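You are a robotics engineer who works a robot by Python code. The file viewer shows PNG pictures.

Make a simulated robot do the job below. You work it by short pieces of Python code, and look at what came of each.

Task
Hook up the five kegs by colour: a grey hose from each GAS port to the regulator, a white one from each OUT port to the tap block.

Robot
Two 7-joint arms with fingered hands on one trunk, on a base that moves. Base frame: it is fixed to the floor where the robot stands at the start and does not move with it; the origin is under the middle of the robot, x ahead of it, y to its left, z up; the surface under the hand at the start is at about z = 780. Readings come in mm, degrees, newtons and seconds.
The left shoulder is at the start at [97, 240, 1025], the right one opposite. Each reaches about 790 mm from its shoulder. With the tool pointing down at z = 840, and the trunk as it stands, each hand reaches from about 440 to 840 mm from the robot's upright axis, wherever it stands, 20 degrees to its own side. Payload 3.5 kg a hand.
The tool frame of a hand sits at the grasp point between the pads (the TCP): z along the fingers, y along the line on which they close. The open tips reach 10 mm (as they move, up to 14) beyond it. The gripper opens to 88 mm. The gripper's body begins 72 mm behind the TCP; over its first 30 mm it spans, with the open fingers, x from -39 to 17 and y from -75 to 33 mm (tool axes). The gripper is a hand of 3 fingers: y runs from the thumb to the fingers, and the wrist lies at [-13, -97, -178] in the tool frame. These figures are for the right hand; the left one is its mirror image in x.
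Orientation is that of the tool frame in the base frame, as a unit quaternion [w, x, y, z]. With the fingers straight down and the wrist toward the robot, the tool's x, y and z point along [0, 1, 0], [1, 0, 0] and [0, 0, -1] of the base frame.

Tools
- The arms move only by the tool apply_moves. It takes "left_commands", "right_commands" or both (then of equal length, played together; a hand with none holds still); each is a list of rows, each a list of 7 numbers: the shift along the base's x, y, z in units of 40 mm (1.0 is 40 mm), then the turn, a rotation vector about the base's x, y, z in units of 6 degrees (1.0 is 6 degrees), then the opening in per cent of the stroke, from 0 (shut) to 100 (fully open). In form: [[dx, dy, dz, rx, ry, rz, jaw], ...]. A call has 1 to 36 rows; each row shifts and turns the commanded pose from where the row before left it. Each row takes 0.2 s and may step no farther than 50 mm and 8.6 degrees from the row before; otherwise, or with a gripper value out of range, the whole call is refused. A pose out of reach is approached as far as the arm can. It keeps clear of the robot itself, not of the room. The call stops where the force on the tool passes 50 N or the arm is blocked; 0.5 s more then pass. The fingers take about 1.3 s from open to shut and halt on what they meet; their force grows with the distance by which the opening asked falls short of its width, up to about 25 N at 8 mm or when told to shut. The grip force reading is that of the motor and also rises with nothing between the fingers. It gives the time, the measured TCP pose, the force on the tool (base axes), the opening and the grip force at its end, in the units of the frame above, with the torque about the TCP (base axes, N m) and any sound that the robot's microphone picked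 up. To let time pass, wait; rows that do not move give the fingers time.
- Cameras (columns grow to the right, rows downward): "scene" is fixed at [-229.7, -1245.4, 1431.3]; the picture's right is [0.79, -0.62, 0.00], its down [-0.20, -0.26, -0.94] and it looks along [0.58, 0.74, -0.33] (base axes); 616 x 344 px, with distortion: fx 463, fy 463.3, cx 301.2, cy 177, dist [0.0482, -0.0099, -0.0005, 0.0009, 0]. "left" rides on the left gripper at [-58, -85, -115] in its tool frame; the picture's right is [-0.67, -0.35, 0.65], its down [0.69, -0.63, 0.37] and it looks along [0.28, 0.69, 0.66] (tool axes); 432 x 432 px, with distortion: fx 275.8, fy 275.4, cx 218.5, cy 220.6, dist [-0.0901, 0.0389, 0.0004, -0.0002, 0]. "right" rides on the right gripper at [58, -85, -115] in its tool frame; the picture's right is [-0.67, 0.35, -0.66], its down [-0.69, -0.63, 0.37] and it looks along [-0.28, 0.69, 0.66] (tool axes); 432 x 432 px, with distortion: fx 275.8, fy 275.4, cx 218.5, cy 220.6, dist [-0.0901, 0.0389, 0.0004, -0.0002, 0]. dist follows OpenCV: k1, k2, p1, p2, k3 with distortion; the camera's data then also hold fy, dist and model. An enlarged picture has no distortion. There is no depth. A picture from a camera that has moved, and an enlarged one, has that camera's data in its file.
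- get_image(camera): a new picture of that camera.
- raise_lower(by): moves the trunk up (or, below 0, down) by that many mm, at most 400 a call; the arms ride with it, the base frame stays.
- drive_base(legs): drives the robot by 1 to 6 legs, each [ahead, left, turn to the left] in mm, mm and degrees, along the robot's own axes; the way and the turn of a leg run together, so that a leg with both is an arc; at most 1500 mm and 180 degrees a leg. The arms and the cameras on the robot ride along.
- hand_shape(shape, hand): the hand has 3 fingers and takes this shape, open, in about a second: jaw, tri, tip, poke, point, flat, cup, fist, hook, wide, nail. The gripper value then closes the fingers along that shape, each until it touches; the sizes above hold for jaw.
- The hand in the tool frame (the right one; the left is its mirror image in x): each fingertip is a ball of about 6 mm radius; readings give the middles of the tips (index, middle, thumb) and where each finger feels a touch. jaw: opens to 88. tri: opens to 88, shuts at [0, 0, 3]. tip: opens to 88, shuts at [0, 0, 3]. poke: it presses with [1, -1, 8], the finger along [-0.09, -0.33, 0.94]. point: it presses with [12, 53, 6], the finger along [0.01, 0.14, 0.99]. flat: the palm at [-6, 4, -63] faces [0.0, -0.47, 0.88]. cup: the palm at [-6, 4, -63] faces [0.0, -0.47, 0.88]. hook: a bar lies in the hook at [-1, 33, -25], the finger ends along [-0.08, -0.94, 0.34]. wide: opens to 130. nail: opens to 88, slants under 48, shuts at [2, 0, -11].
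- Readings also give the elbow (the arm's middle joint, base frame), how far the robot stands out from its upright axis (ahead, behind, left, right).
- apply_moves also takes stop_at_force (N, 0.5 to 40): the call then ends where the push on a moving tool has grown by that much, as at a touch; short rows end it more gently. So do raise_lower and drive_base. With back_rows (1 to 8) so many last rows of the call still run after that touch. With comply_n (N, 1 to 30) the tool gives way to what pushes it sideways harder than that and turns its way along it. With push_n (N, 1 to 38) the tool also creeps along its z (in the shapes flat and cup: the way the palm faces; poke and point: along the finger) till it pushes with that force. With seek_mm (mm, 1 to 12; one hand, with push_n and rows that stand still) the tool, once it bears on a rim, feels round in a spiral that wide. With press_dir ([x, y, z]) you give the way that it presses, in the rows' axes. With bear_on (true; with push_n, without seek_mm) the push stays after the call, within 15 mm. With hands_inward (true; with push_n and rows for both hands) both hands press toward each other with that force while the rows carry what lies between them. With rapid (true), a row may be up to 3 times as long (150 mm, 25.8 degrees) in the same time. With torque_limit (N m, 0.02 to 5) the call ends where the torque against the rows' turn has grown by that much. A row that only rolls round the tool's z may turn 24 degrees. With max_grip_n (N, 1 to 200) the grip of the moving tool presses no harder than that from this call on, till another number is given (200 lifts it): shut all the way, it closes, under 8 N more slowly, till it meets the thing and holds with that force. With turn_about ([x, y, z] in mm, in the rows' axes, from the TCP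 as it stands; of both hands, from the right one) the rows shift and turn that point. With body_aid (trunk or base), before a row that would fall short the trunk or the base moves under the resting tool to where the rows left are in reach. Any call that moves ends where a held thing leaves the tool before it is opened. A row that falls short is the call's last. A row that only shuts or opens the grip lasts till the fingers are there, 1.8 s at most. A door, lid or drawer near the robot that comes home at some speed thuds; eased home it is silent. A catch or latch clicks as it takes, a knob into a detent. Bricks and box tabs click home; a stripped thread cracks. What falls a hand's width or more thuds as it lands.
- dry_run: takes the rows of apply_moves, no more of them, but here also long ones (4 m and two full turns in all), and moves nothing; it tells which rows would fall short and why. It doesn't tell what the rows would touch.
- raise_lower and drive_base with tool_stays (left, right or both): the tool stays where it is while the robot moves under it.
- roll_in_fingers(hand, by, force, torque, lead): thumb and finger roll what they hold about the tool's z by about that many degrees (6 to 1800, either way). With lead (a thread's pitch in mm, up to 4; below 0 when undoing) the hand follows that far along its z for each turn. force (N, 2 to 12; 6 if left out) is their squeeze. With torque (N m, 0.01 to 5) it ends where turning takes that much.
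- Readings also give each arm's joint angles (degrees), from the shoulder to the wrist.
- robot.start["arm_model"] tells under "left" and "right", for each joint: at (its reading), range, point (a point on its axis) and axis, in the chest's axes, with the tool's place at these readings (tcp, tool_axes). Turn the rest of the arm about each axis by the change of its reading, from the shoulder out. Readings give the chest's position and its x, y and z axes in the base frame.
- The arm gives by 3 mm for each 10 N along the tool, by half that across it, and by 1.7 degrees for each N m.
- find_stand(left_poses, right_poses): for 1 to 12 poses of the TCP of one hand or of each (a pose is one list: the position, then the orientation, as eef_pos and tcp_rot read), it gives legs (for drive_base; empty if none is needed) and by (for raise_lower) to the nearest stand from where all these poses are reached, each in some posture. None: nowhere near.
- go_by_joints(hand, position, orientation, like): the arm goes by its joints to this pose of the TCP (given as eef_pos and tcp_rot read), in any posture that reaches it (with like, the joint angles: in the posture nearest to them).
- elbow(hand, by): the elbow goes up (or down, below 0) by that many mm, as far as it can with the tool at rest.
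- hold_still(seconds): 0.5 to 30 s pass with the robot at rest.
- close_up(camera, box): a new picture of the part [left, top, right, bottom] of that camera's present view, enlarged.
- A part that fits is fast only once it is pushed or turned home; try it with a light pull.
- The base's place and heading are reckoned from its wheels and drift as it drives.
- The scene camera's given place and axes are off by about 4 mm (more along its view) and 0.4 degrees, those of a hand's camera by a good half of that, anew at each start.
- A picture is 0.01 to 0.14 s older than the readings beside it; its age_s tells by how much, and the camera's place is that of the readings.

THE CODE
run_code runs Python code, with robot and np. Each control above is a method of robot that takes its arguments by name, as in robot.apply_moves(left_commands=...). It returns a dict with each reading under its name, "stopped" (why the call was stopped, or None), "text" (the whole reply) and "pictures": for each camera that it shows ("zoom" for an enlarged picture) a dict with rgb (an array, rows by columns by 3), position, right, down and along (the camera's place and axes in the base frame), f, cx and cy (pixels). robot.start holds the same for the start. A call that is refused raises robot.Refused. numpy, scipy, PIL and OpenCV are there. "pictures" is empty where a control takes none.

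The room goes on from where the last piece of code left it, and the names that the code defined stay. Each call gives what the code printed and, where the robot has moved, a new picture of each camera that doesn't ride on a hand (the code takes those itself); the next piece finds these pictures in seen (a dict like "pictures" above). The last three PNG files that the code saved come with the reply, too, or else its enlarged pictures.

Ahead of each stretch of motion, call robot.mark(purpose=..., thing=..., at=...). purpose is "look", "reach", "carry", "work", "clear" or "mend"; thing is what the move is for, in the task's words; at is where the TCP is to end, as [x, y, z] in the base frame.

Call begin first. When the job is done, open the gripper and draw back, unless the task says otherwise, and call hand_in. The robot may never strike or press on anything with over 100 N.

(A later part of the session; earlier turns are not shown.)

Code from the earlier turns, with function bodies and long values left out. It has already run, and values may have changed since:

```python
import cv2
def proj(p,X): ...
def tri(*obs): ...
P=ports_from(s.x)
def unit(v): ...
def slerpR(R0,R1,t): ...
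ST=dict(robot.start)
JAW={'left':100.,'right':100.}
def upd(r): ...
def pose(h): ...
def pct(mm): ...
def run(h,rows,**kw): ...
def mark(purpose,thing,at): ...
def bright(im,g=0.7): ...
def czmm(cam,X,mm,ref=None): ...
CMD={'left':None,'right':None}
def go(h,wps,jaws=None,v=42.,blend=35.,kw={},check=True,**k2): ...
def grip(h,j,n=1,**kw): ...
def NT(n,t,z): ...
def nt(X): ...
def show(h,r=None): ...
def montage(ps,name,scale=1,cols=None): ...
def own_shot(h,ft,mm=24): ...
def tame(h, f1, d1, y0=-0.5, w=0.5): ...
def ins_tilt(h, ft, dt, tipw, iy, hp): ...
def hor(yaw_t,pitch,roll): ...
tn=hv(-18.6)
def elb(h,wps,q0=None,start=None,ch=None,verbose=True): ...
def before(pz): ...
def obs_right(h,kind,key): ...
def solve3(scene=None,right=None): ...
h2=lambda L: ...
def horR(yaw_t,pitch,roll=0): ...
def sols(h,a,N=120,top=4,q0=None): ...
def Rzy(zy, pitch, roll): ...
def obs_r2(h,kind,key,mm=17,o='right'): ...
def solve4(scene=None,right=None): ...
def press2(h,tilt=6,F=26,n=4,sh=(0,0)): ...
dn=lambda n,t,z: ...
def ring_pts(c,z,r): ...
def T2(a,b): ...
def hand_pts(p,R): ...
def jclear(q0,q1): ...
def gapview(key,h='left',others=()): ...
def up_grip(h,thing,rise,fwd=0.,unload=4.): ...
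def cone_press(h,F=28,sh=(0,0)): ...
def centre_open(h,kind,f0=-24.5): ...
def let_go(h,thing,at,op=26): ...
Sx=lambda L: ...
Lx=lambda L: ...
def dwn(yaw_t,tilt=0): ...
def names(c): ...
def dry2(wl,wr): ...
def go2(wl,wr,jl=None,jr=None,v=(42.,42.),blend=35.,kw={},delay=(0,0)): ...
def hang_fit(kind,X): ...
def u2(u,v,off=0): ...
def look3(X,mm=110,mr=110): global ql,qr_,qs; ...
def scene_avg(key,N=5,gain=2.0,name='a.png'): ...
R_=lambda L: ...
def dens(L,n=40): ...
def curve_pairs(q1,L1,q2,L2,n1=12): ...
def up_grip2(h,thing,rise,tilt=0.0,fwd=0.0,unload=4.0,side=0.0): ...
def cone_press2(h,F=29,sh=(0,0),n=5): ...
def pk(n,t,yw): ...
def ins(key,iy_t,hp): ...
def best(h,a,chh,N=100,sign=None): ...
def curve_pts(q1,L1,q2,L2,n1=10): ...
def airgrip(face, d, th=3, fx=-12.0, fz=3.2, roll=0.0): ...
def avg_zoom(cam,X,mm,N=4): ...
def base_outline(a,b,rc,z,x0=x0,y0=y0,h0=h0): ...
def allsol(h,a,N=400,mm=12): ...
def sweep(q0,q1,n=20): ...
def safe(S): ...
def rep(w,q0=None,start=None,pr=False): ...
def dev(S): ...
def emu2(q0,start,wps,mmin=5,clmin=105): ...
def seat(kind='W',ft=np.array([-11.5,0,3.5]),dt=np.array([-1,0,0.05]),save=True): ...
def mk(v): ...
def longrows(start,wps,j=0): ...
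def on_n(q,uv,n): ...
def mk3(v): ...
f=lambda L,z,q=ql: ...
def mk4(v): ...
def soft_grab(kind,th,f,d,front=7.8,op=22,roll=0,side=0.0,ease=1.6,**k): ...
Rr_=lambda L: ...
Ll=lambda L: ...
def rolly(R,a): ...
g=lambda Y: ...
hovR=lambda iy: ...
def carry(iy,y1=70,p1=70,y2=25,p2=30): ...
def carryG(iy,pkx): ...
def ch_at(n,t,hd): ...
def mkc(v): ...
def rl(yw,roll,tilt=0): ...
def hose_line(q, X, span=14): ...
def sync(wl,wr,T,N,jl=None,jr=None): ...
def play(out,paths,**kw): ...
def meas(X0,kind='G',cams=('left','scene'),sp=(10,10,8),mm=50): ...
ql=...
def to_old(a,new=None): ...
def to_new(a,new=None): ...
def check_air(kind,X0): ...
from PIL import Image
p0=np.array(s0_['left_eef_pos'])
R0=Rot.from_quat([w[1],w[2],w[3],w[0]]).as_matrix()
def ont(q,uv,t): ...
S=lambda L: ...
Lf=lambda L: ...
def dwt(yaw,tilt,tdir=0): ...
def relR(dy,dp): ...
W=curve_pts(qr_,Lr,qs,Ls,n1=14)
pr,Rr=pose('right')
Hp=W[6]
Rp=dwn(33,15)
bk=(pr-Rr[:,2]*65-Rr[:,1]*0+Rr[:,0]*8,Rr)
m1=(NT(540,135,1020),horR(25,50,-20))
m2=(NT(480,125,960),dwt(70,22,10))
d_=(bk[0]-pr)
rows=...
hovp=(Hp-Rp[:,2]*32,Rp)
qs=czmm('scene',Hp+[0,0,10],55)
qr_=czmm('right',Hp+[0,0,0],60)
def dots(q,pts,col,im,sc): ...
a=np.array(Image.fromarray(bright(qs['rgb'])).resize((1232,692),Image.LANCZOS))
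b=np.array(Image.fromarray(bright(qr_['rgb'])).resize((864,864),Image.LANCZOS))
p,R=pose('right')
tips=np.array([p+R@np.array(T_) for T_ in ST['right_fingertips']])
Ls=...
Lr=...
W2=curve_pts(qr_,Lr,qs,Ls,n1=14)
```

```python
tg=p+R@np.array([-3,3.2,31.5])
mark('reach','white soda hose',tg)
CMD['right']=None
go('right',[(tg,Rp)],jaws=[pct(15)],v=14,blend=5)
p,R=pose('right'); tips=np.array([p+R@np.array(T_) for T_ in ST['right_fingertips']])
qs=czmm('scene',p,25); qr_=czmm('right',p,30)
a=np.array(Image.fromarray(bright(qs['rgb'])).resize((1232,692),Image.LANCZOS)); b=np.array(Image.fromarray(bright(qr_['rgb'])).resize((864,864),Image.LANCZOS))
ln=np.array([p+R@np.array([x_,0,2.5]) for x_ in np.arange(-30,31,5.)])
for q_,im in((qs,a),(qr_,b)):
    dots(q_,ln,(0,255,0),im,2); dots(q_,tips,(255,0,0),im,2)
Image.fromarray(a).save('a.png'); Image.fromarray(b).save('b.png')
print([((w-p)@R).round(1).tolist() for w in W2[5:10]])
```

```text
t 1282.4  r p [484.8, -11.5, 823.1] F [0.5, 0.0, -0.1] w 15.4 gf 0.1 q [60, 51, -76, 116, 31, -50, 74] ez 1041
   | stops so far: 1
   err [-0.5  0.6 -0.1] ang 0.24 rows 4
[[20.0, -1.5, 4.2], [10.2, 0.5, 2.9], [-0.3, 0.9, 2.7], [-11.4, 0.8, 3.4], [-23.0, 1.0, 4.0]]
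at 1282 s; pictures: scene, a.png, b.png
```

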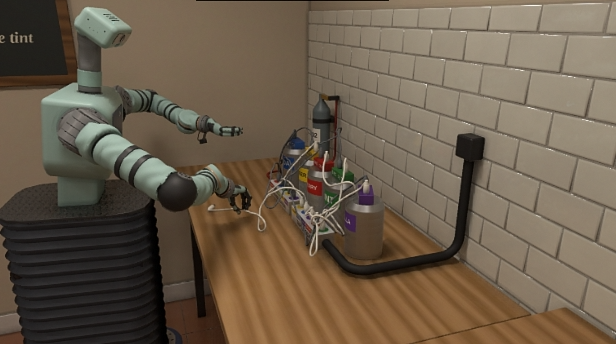

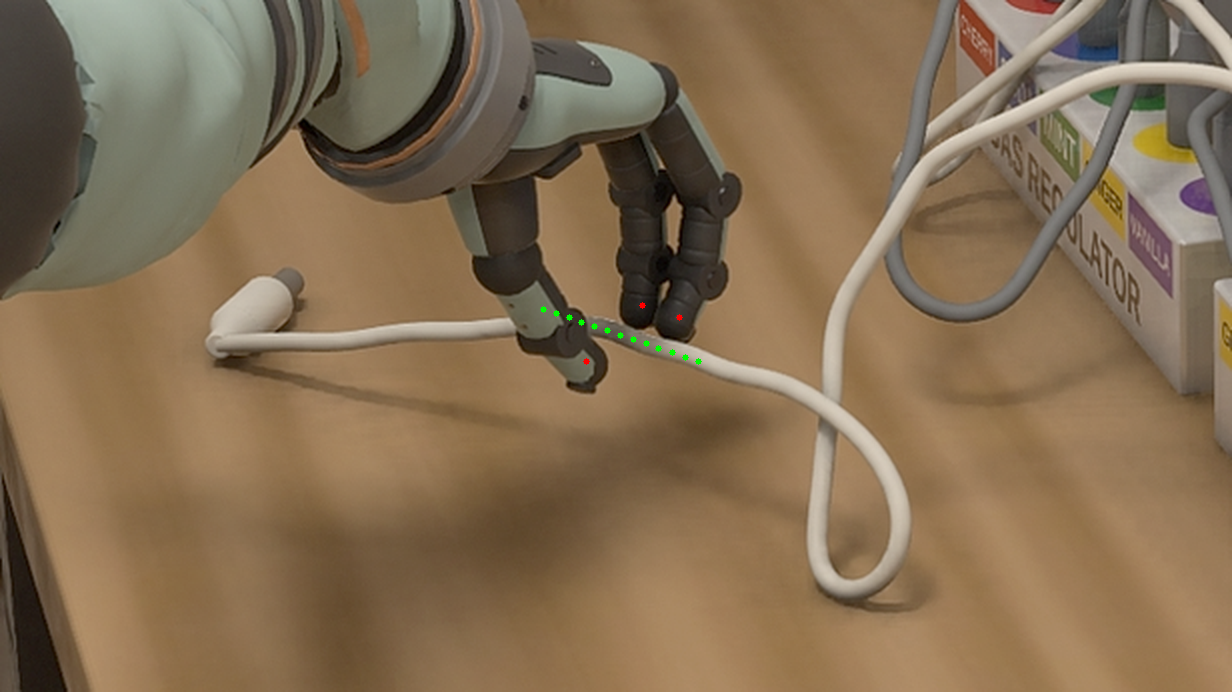

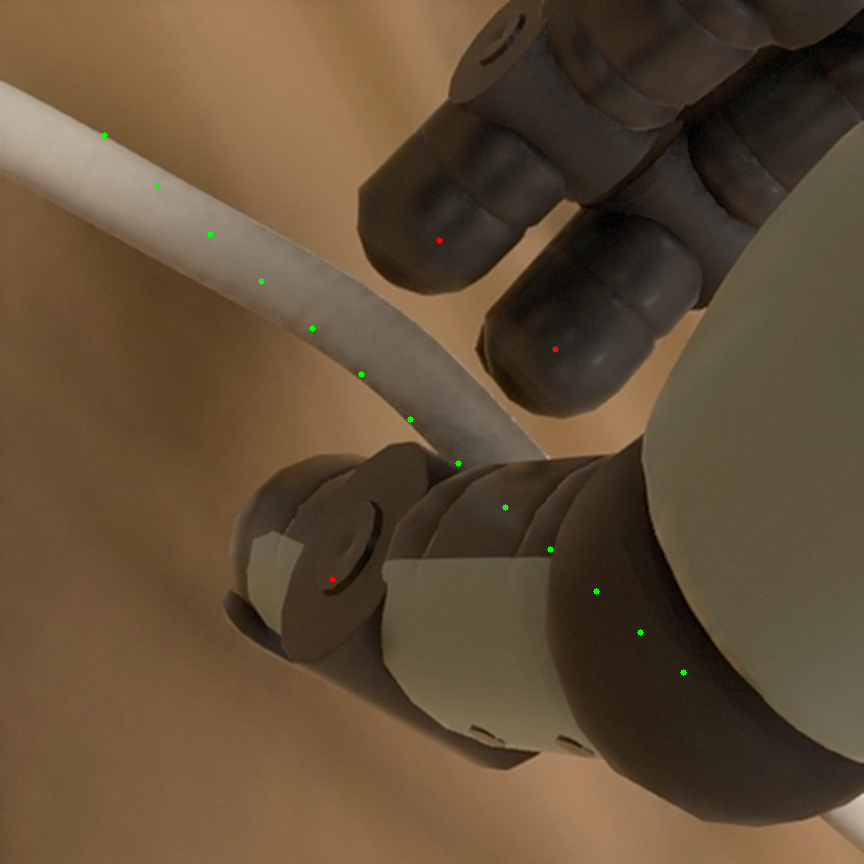

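```python
r=grip('right',0,n=2,max_grip_n=16)
print(ST['right_fingertips'])
p,R=pose('right')
qs=czmm('scene',p,25); qr_=czmm('right',p,30)
montage([bright(qs['rgb']),bright(qr_['rgb'])],'a.png',1.6)
```

```text
t 1283.7  r p [484.7, -11.6, 823.3] F [0.1, 1.4, -0.7] w 0.0 gf 15.9 q [60, 51, -76, 116, 31, -50, 74] ez 1041
   | stops so far: 1
[[5.4, 3.3, 4.1], [-9.4, 4.1, 4.2], [0.3, -8.7, 4.0]]
at 1284 s; pictures: scene, a.png
```

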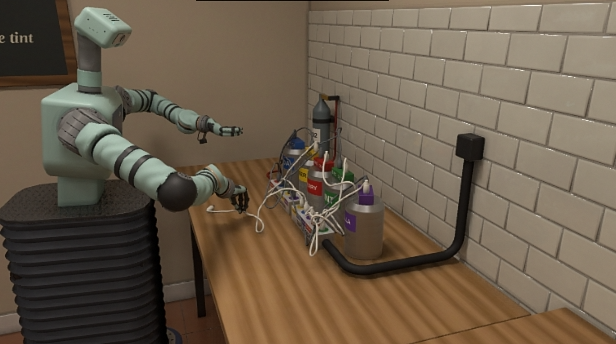

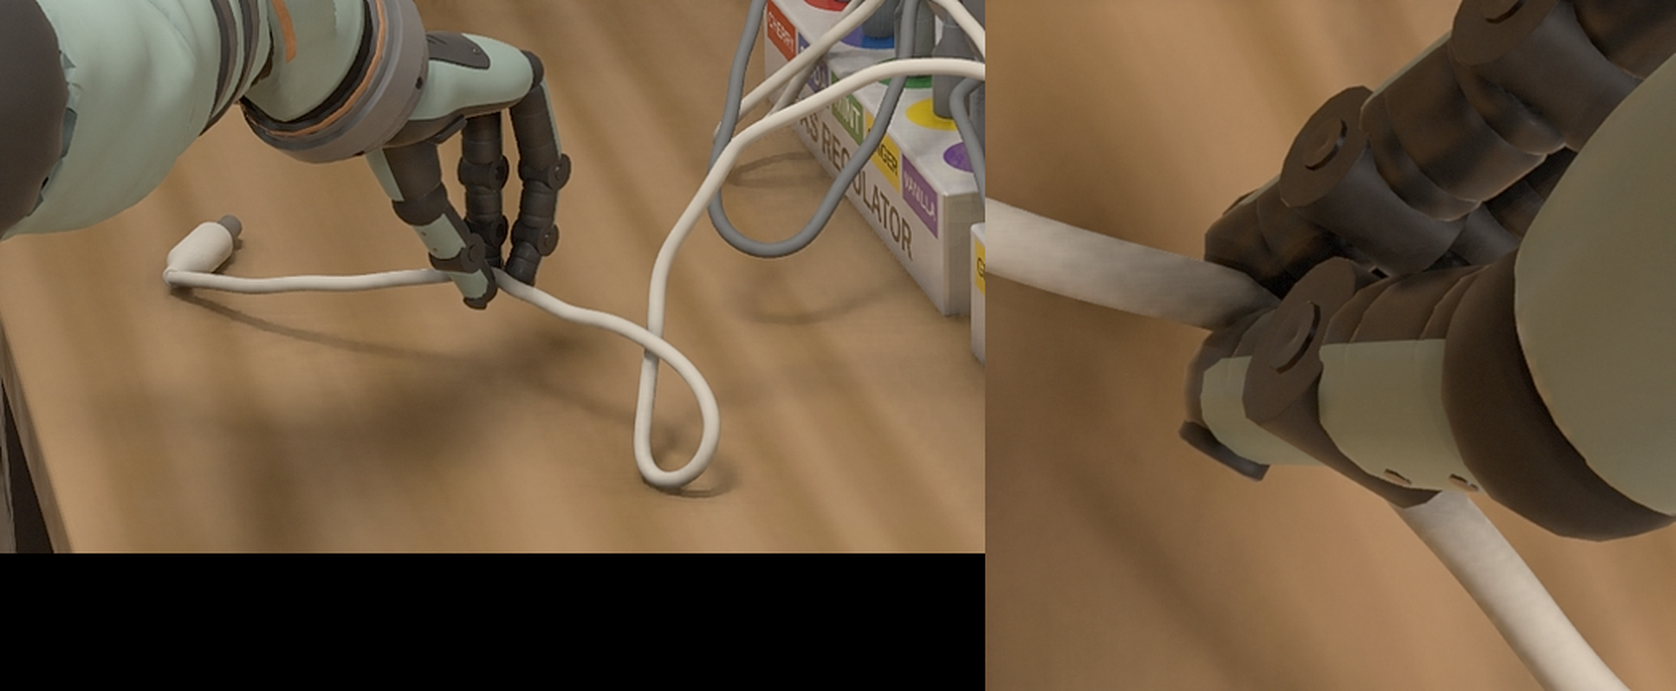

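```python
w1=(NT(440,180,915),dwn(30,17)); w2=(NT(490,200,1020),dwn(20,24)); w3=(NT(560,212,1090),dwn(10,30))
elb('right',[w1,w2,w3])
mark('carry','white soda hose',w3[0])
go('right',[w1,w2,w3],v=20,blend=50)
look3(NT(560,200,960),230,200)
```

```text
end [  78.   29.  -48.  110.   51. -101.   92.] elbow [ 324.  -86. 1082.] min clear 203 min ez 1038 err 0.0 margin 15
  end [ 84.  34. -55. 110.  53. -97.  97.] elbow [ 327.  -99. 1117.] min clear 203 min ez 1040 err 0.0 margin 15
  end [ 85.  35. -57. 110.  54. -96.  99.] elbow [ 327. -101. 1125.] min clear 203 min ez 1040 err 0.0 margin 15
  end [ 88.  37. -60. 110.  54. -94. 101.] elbow [ 327. -105. 1140.] min clear 203 min ez 1041 err 0.0 margin 15
t 1288.3  r p [599.6, 23.3, 1089.7] F [-0.3, -0.1, 0.5] w 0.0 gf 16.2 q [89, 37, -60, 110, 56, -94, 101] ez 1148
   | stops so far: 1
   err [ 1.2  1.  -0.3] ang 0.26 rows 18
at 1290 s; pictures: scene, a.png, b.png
```

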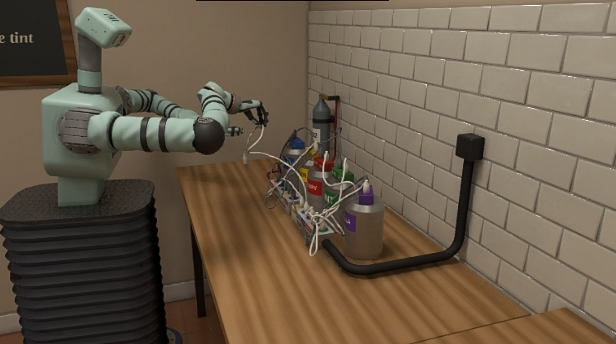

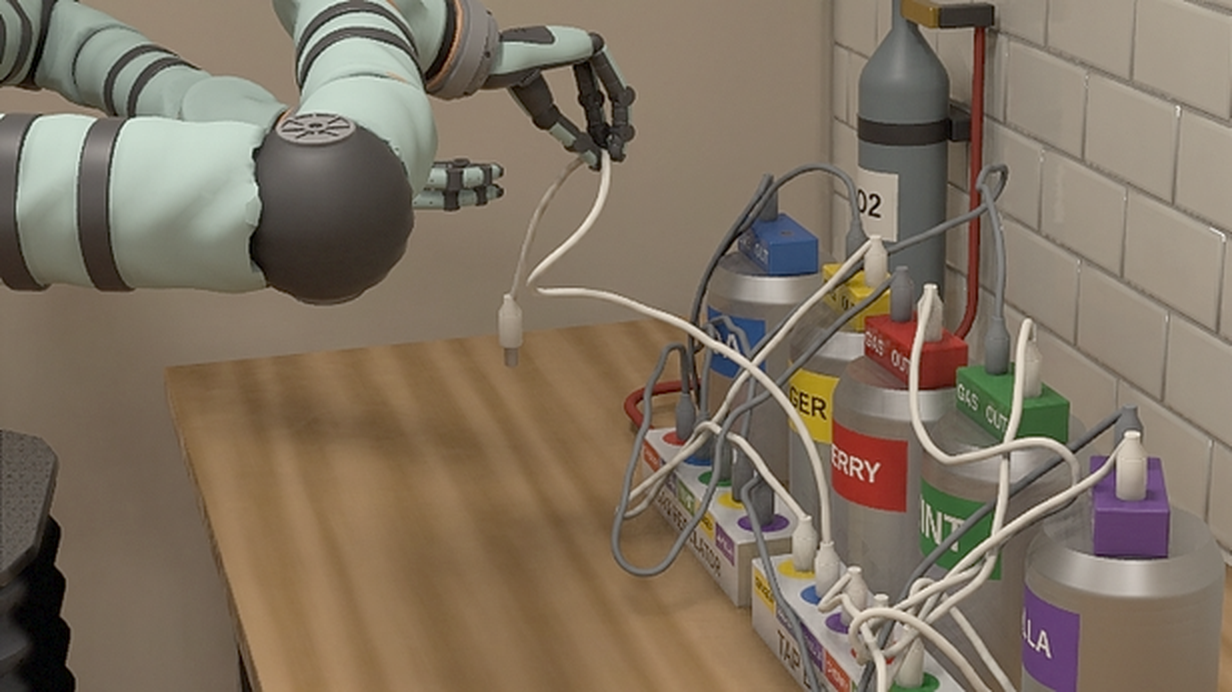

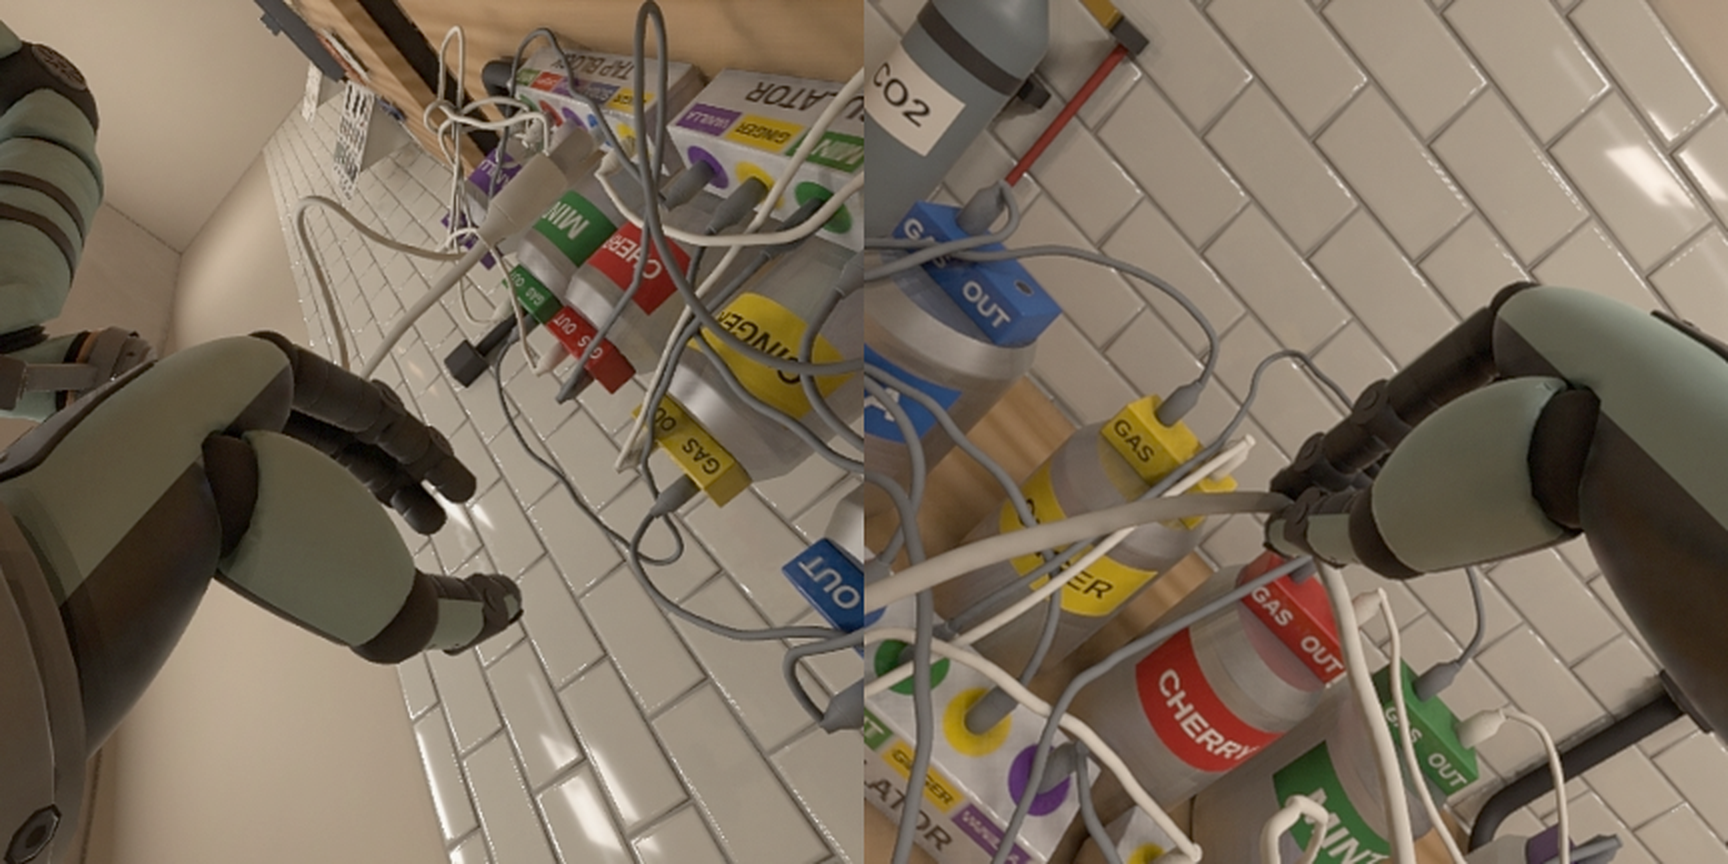

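```python
X0,er=tri((qs,(510/2,346/2)),(ql,(552/2,166/2))); print(nt(X0),er)
for i in range(3): fc,dd=meas(X0,'W',sp=(8,8,6),mm=45)
pl,Rl_=pose('left'); q0=ST['left_joint angles']
for yw in (-10,-20,-30):
  for dnn in (0,40):
    Rh_=hor(yw,2,0); f_=fc+tn*dnn
    gp=f_-Rh_@np.array([-10.5,-0.5,2.8]); wait=gp-Rh_[:,2]*40
    hv_=ins_tilt('left',np.array([-11.,-0.5,3.]),np.array([-1.,0,0]),P['Osoda']+[0,0,11],12-18.6,2)[0]
    pre=(hv_[0]-hv_[1][:,2]*70+[0,0,5],hv_[1]); mid=(NT(600,350,1005),hor(0,2,0))
    o=emu2(q0,(pl,Rl_),[(wait,Rh_),(gp,Rh_),mid,pre,hv_],mmin=0,clmin=0)
    if o is None: print(yw,dnn,'none'); continue
    A=o[3]; print(yw,dnn,'m%.0f c%.0f step%.0f'%o[:3],A[-1,:7].round(),'min ez',A[:,9].min().round(),'q4max',A[:,3].max().round(),'q6',A[:,5].min().round(),A[:,5].max().round())
```

```text
[509.77 292.45 936.03] [1.6, 1.6]
t 1288.3 [511.4 293.4 932.9] d 0.01 0.013 sc 0.35
t 1288.3 [511.4 293.4 932.9] d 0.01 0.01 sc 0.35
t 1288.3 [511.4 293.4 932.9] d 0.011 0.009 sc 0.36
-10 0 m5 c183 step6 [ 58.  55. -52.  91. -12. -30.  11.] min ez 991.0 q4max 139.0 q6 -44.0 -30.0
-10 40 m6 c183 step6 [ 58.  56. -52.  91. -12. -30.  12.] min ez 996.0 q4max 138.0 q6 -44.0 -28.0
-20 0 m6 c183 step6 [ 59.  56. -54.  91. -13. -30.  14.] min ez 998.0 q4max 138.0 q6 -45.0 -14.0
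-20 40 m8 c183 step7 [ 59.  57. -55.  91. -14. -30.  15.] min ez 993.0 q4max 136.0 q6 -45.0 -7.0
-30 0 m7 c183 step9 [ 62.  58. -59.  91. -16. -32.  21.] min ez 973.0 q4max 137.0 q6 -46.0 12.0
-30 40 m8 c183 step10 [ 62.  58. -60.  91. -16. -32.  22.] min ez 968.0 q4max 136.0 q6 -46.0 18.0
at 1291 s; pictures: a.png
```

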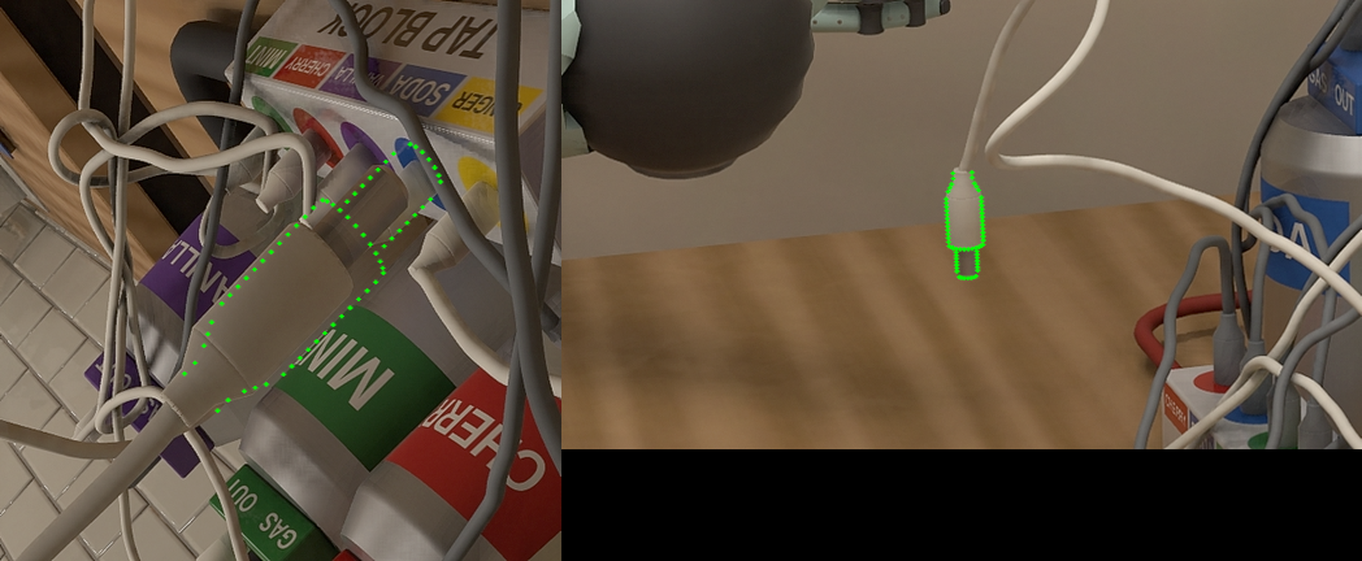

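```python
Rl=hor(-15,2,0); fc=fc+[0,0,1.5]
gp=fc-Rl@np.array([-10.5,-0.5,2.8]); wait=gp-Rl[:,2]*30
mid=(NT(487,350,975),hor(-12,2,0))
print(emu2(q0,(pl,Rl_),[mid,(wait,Rl)],mmin=0,clmin=0)[:3])
mark('reach','white soda plug',gp)
go('left',[mid,(wait,Rl)],jaws=[pct(26),pct(26)],v=24,blend=25)
r=robot.hold_still(seconds=0.5); upd(r); show('left')
fc,dd=meas(fc,'W',sp=(5,5,4),mm=35)
p,R=pose('left'); print(((fc-p)@R).round(1))
```

```text
(np.float64(5.953809149350235), 185.42201105509116, np.float64(6.651416590051404))
t 1293.6  l p [551.7, 135.3, 945.1] F [-0.9, -0.3, 0.1] w 26.4 gf 0.1 q [28, 63, -51, 132, -36, -27, 13] ez 1004
   | stops so far: 1
   err [ 0.7  2.8 -0.9] ang 0.26 rows 8
t 1294.1  l p [551.6, 135.4, 945.6] F [0.4, -0.1, -0.6] w 26.4 gf 0.0 q [28, 63, -51, 132, -36, -27, 13] ez 1004
t 1294.1 [509.3 285.9 934.8] d 0.003 -0.016 sc 0.35
[-9.7 10.1 33.8]
at 1294 s; pictures: scene, a.png
```

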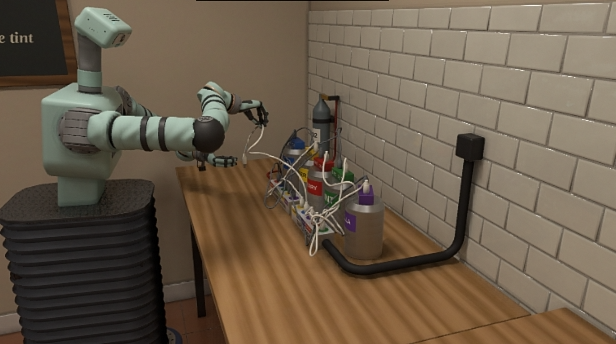

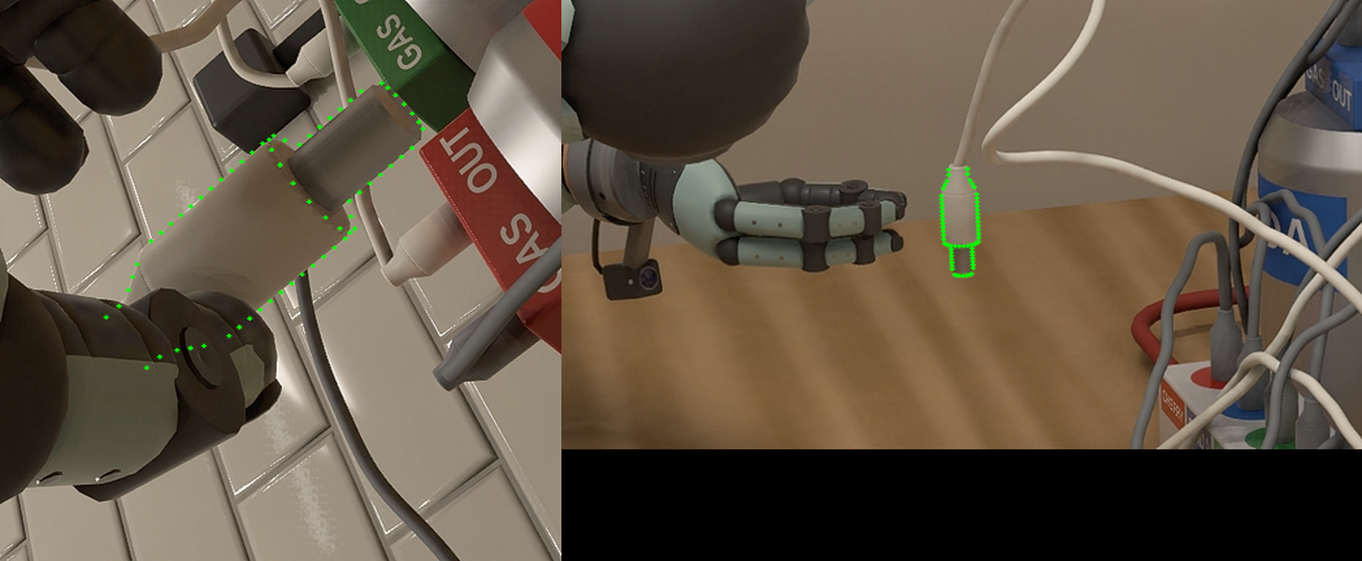

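```python
for i in range(4):
    fc,dd=meas(fc,'W',sp=(4,4,3),mm=35)
    r=robot.hold_still(seconds=0.5); upd(r)
p,R=pose('left'); print(((fc-p)@R).round(1))
f1,d1,s=seat('W',ft=(fc-p)@R,dt=dd@R)
```

```text
t 1294.1 [509.2 286.  934.7] d 0.0 -0.008 sc 0.36
t 1294.6 [509.1 286.2 934.8] d -0.001 0.003 sc 0.36
t 1295.1 [509.  286.2 934.8] d 0.001 0.007 sc 0.36
t 1295.7 [509.1 286.1 934.9] d 0.001 -0.005 sc 0.36
[-9.5 10.  33.5]
inhand [-7.91 12.49 37.58] yaw 0.3 pitch 2.5 z0 37.2 y0 12.4 sc 0.212 [0.74]
   seat 19.9 pitch 2.5
at 1296 s; pictures: scene, a.png
```

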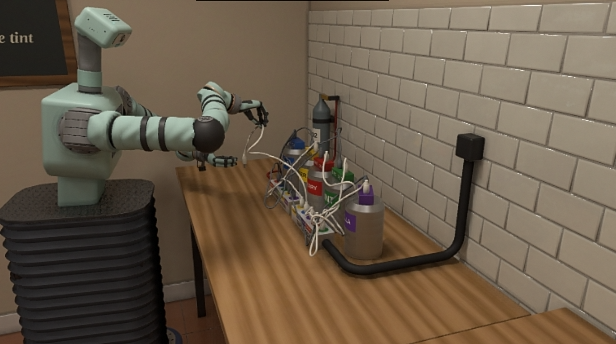

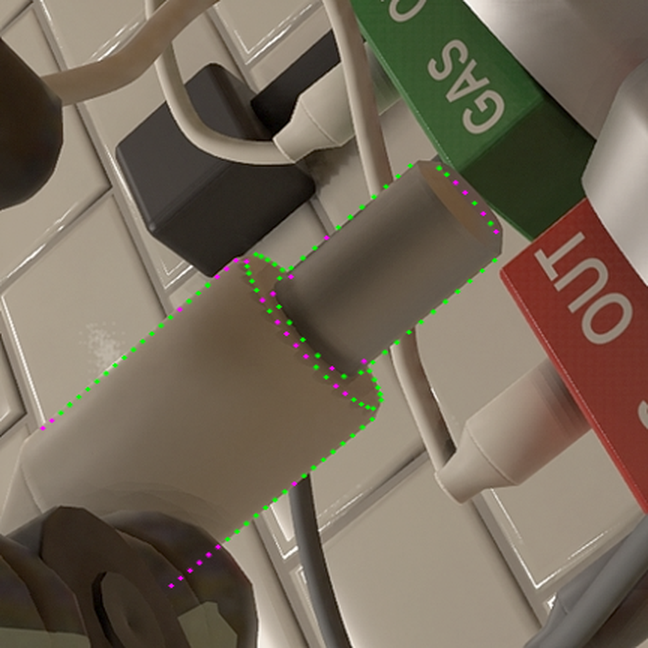

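```python
p,R=pose('left'); inT=np.array([-9.3,10.2,33.9])
gp=p+R@(inT-np.array([-10.5,0.0,2.8]))
mark('reach','white soda plug',gp); CMD['left']=None
go('left',[(gp-Rl[:,2]*16,Rl),(gp,Rl)],jaws=[pct(26),pct(24)],v=9,blend=6)
r=robot.hold_still(seconds=0.5); upd(r); show('left')
fc,dd=meas(fc,'W',sp=(3,3,3),mm=28)
import shutil; shutil.copy('a.png','b.png')
p,R=pose('left'); print(((fc-p)@R).round(1),nt(fc))
f1,d1,s=seat('W',ft=(fc-p)@R,dt=dd@R)
```

```text
t 1297.7  l p [571.7, 109.7, 945.4] F [-0.5, 0.7, 0.5] w 24.3 gf 0.1 q [34, 60, -53, 126, -32, -27, 12] ez 1000
   | stops so far: 1
   err [-0.3 -0.  -0.2] ang 0.20 rows 6
t 1298.2  l p [571.6, 109.8, 945.5] F [-0.4, -0.3, -0.2] w 24.9 gf 0.1 q [34, 60, -53, 126, -32, -27, 12] ez 1000
t 1298.2 [509.1 286.8 936.3] d 0.001 0.047 sc 0.29
[-9.1 -1.   2.5] [509.05 286.79 936.32]
inhand [-7.92  0.54  4.9 ] yaw 0.4 pitch 2.7 z0 4.5 y0 0.5 sc 0.188 [0.6]
   seat 3.8 pitch 2.7
at 1298 s; pictures: scene, b.png, a.png
```

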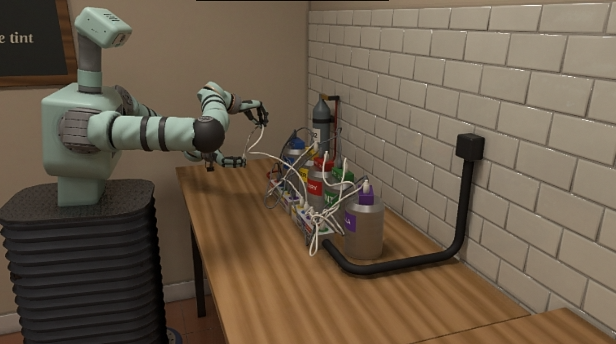

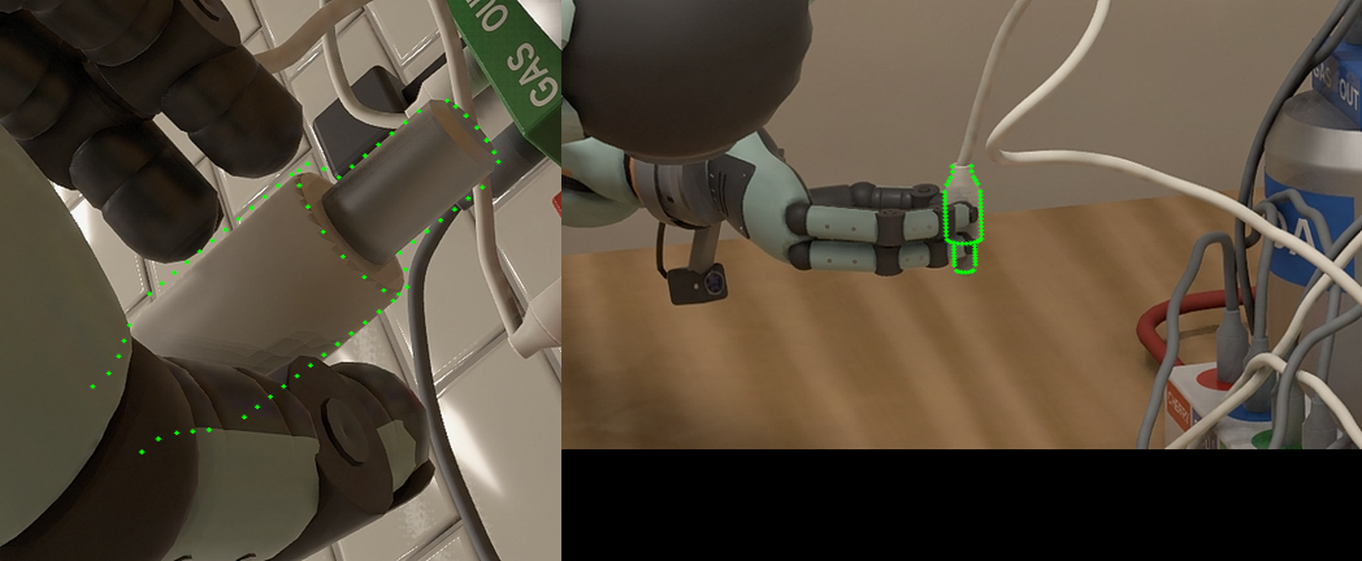

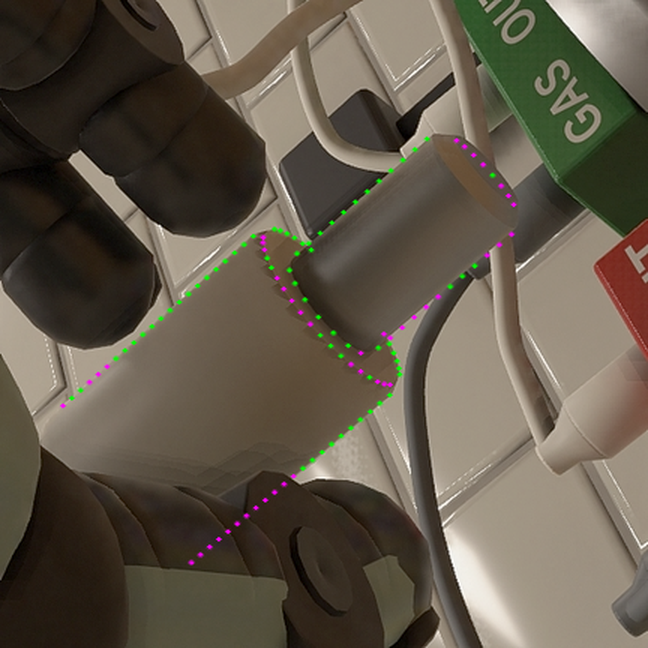

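```python
run('left',[[0,0,1.6/40,0,0,0,JAW['left']],[0,0,0,0,0,0,JAW['left']]]); CMD['left']=None
p,R=pose('left'); print(((fc-p)@R).round(1))
fc,dd=meas(fc,'W',sp=(3,3,3),mm=28); print(((fc-p)@R).round(1))
f1,d1,s=seat('W',ft=(fc-p)@R,dt=dd@R)
```

```text
t 1298.8  l p [571.9, 109.9, 947.9] F [0.2, -0.1, 0.0] w 24.9 gf 0.1 q [34, 60, -53, 127, -32, -27, 12] ez 1001
   | stops so far: 1
[-11.5  -0.8   2.4]
t 1298.8 [508.9 285.1 936. ] d 0.001 -0.001 sc 0.31
[-11.8   0.8   2.7]
inhand [-10.42   2.57   5.07] yaw 0.4 pitch 2.7 z0 4.6 y0 2.5 sc 0.185 [0.62]
   seat 1.1 pitch 2.7
at 1299 s; pictures: scene, a.png
```

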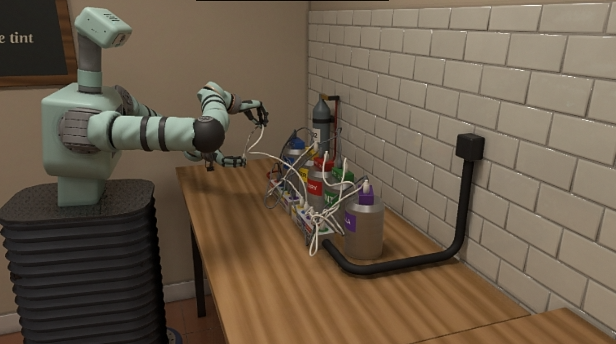

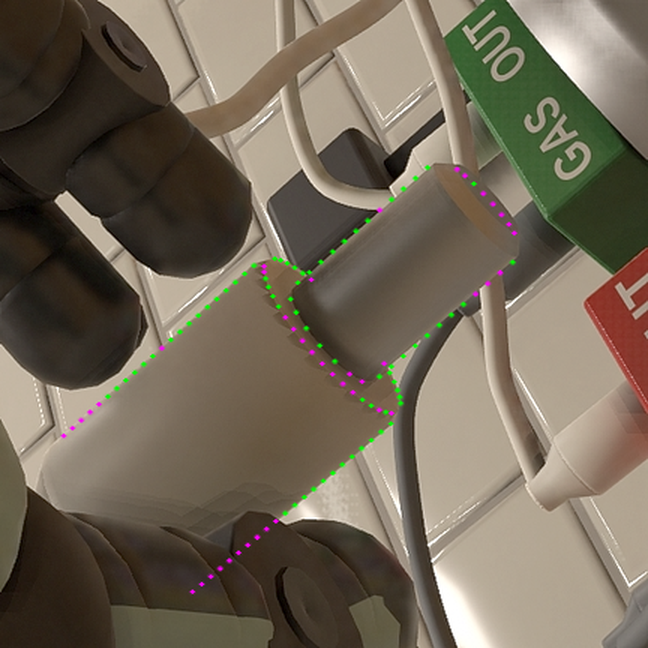

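```python
def mount():
    q=own_shot('left',np.array([-10,0,3.])); p,R=q['tool']; c,A=q['raw']
    print('cam in tool',((c-p)@R).round(2),'tcp in cam',(A@(p-c)).round(2),'p',p)
mount()
r=robot.hold_still(seconds=0.5); upd(r); mount()
f1,d1,s=seat('W',ft=np.array([-11,0,3]),dt=dd@R)
pc=robot.start['pictures']['left']; A=np.array([pc['right'],pc['down'],pc['along']]); print('start',(A@(p0-np.array(pc['position']))).round(2))
```

```text
cam in tool [ -58.    -83.75 -115.72] tcp in cam [  7.16  29.64 151.13] p [571.9 109.9 947.9]
cam in tool [ -58.32  -83.65 -115.58] tcp in cam [  7.1   29.57 151.11] p [571.9 109.9 947.9]
inhand [-10.79   2.47   5.27] yaw 0.3 pitch 2.5 z0 4.8 y0 2.4 sc 0.188 [0.68]
   seat 1.5 pitch 2.5
start [  7.21  28.25 152.4 ]
at 1299 s; pictures: scene, a.png
```

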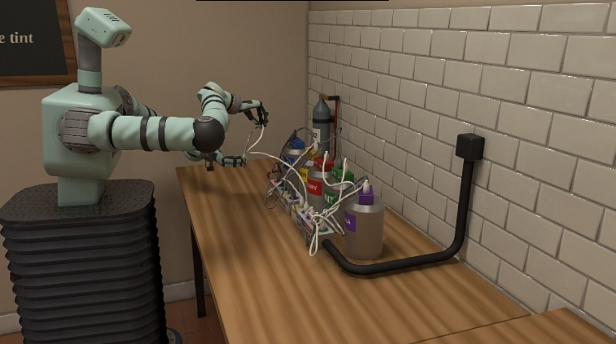

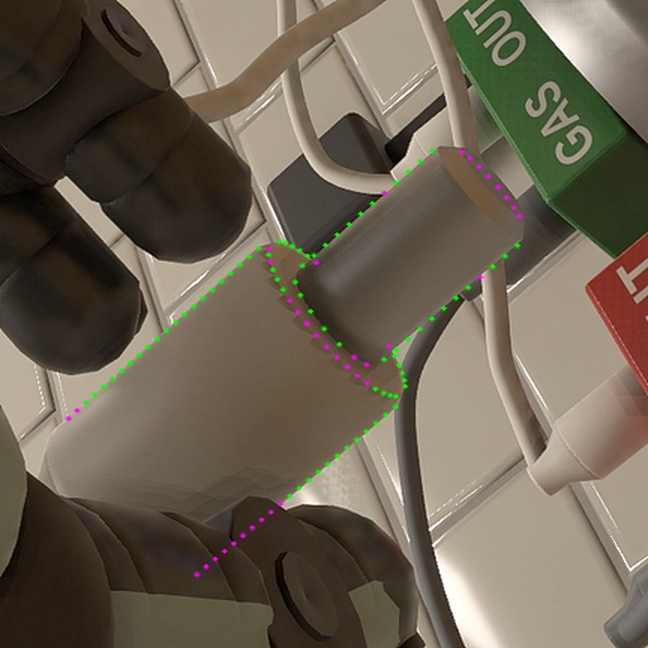

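```python
q=own_shot('left',np.array([-10,0,3.])); 
Ms=[np.array([[-0.67,-0.35,0.65],[0.69,-0.63,0.37],[0.28,0.69,0.66]]),A@R0,q['raw'][1]@q['tool'][1]]
U_,_,V_=np.linalg.svd(sum(Ms)); MNT=U_@V_
_own_shot0=own_shot
def own_shot(h,ft):
    q=_own_shot0(h,ft)
    if h=='left':
        c,A_=q['raw']; U_,_,V_=np.linalg.svd(A_.T@MNT); R_=U_@V_
        q['tool']=(c-R_@np.array([-58.1,-85.2,-115.0]),R_)
    return q
f1,d1,s=seat('W',ft=np.array([-11,0,3]),dt=dd@R,save=False)
run('left',[[0]*7,[0]*7],max_grip_n=6); CMD['left']=None
print(ST['left_fingertips'],ST['right_grip_force'])
f1,d1,s=seat('W',ft=np.array([-11,-0.3,3.3]))
```

```text
inhand [-10.6    1.1    5.83] yaw 0.6 pitch 2.8 z0 5.3 y0 1.0 sc 0.193 [0.66]
   seat 3.9 pitch 2.8
t 1300.6  l p [571.9, 109.9, 947.9] F [-0.7, 0.9, -0.9] w 11.9 gf 5.8 q [34, 60, -53, 127, -32, -27, 12] ez 1001
   | left_touch: [[-6.2, 8.8, 2.2], [9.1, 5.6, 3.3], [-0.1, -7.9, 3.2]]
   | stops so far: 1
[[-5.0, 11.7, 3.2], [9.1, 11.1, 3.9], [0.1, -11.3, 1.7]] 15.9
inhand [-10.73   2.68   5.34] yaw 4.7 pitch 0.4 z0 5.3 y0 1.8 sc 0.203 [0.68]
   seat 2.8 pitch 0.4
at 1301 s; pictures: scene, a.png
```

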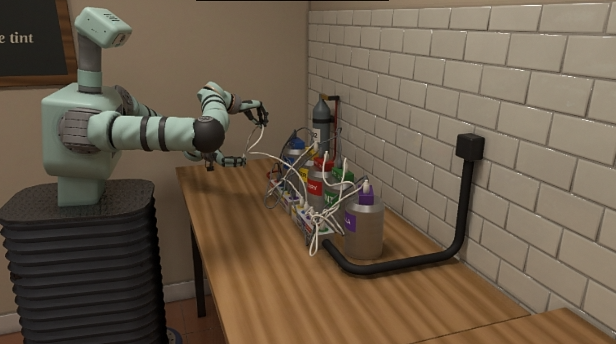

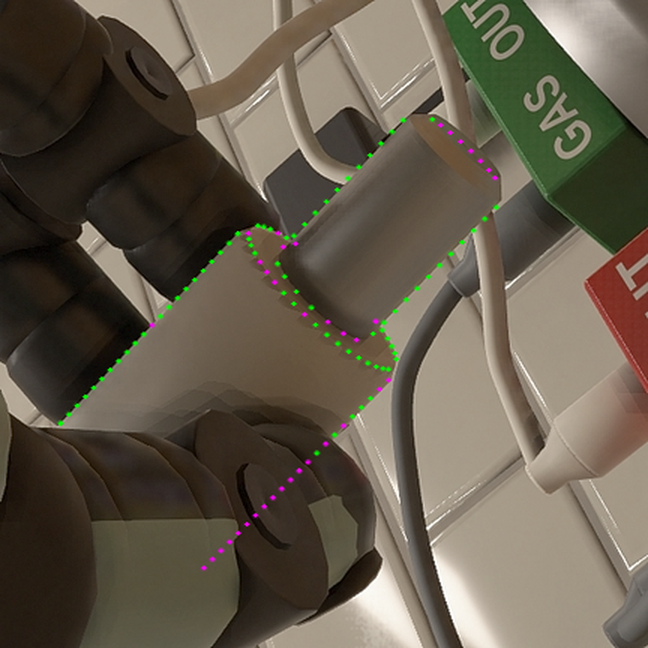

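```python
key='Osoda'; X=P[key]
FT=tame('left',f1,d1); DT=d1; print(FT,DT)
OFF=np.array([1.0,0.5,0.0])
hov,tau=ins_tilt('left',FT,DT,P[key]+OFF+[0,0,9],12-18.6,2); print(nt(hov[0]),tau)
pre=(hov[0]-unit(np.r_[hov[1][:2,2],0])*34,hov[1])
pl,Rl_=pose('left'); pr,Rr=pose('right')
L1=(NT(575,325,1000),slerpR(Rl_,hov[1],0.55)); Rq=dwn(18,38)
R1_=(NT(600,250,1112),slerpR(Rr,Rq,0.5)); R2_=(NT(682,297,1112),Rq); R3_=(NT(705,305,1102),Rq)
out,paths=sync([L1,pre],[R1_,R2_],[0,0.45,1],18)
for a,b in list(zip(paths['left'],paths['right']))[::2]:
    neck=a[0]+a[1]@(FT-35.5*DT); print(nt(neck).round(),nt(b[0]).round(),np.linalg.norm(neck-b[0]).round(),np.linalg.norm(b[0]-P['Tsoda']-[0,0,35]).round())
print(robot.dry_run(left_commands=out['left'],right_commands=out['right'])['text'][:200])
print(emu2(ST['left_joint angles'],(pl,Rl_),[L1,pre,hov],mmin=0,clmin=0)[:3]); elb('right',[R1_,R2_,R3_])
```

```text
[-11.34   1.53   3.77] [-1.    0.08  0.01]
[ 742.03  380.82 1010.73] 1.5776360296430174
left max step 23.0 2.9
right max step 15.0 1.1
[512. 287. 972.] [ 560.  212. 1090.] 148.0 302.0
[516. 290. 977.] [ 563.  215. 1092.] 145.0 305.0
[525. 296. 986.] [ 568.  221. 1096.] 140.0 310.0
[ 543.  306. 1002.] [ 578.  231. 1103.] 131.0 319.0
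[ 571.  321. 1020.] [ 595.  246. 1111.] 120.0 330.0
[ 610.  338. 1032.] [ 619.  262. 1115.] 112.0 341.0
[ 652.  353. 1035.] [ 645.  277. 1115.] 110.0 349.0
[ 685.  365. 1035.] [ 665.  288. 1113.] 111.0 356.0
[ 704.  371. 1035.] [ 676.  294. 1112.] 113.0 360.0
[ 713.  374. 1035.] [ 682.  297. 1112.] 113.0 363.0
every row is in reach
left fingertips at the last pose, as now bent (base frame): [[792.0, 115.0, 1004.0], [793.0, 115.0, 1018.0], [794.0, 139.0, 1011.0]]
right fingertips at the last pose, as now ben
(np.float64(16.66451911333847), 202.0580784959369, np.float64(6.016857691274854))
  end [ 93.  13. -56.  60.  35. -52.  69.] elbow [ 346.   22. 1131.] min clear 351 min ez 1131 err 0.1 margin 36
  end [ 96.  15. -62.  60.  37. -51.  74.] elbow [ 347.   18. 1148.] min clear 367 min ez 1147 err 0.1 margin 36
  end [ 97.  15. -64.  60.  37. -50.  75.] elbow [ 348.   17. 1152.] min clear 369 min ez 1149 err 0.1 margin 36
  end [ 98.  16. -66.  60.  38. -50.  77.] elbow [ 348.   17. 1157.] min clear 369 min ez 1149 err 0.1 margin 36
at 1301 s; pictures: scene
```

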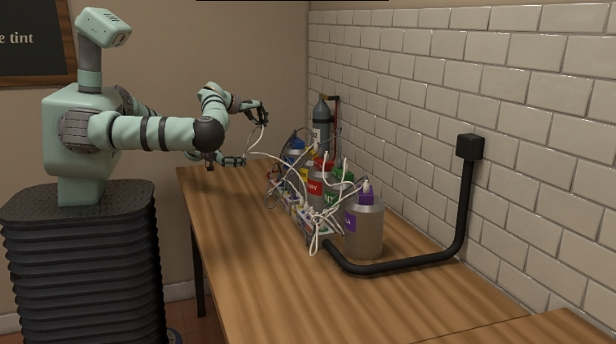

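```python
mark('carry','white soda plug',hov[0])
r=play(out,paths)
f1,d1,s=seat('W',ft=FT,dt=DT,save=False)
look3(X+[0,0,25],70,70)
```

```text
t 1304.8  l p [791.2, 126.4, 1009.3] F [0.3, 0.1, -0.9] w 12.0 gf 6.0 q [59, 59, -56, 100, -3, -39, 7] ez 1065
t 1304.8  r p [742.3, 64.8, 1111.6] F [0.0, -0.6, -0.6] w 0.0 gf 15.7 q [97, 21, -65, 72, 40, -58, 81] ez 1162
   | left_touch: [[-4.8, 7.0, 3.2], [8.5, 6.3, 2.9], [0.8, -7.0, 2.2]]
   | stops so far: 1
inhand [-10.23   2.28   5.15] yaw 4.2 pitch -0.7 z0 5.3 y0 1.5 sc 0.206 [0.69]
   seat 3.2 pitch -0.7
at 1305 s; pictures: scene, a.png, b.png
```

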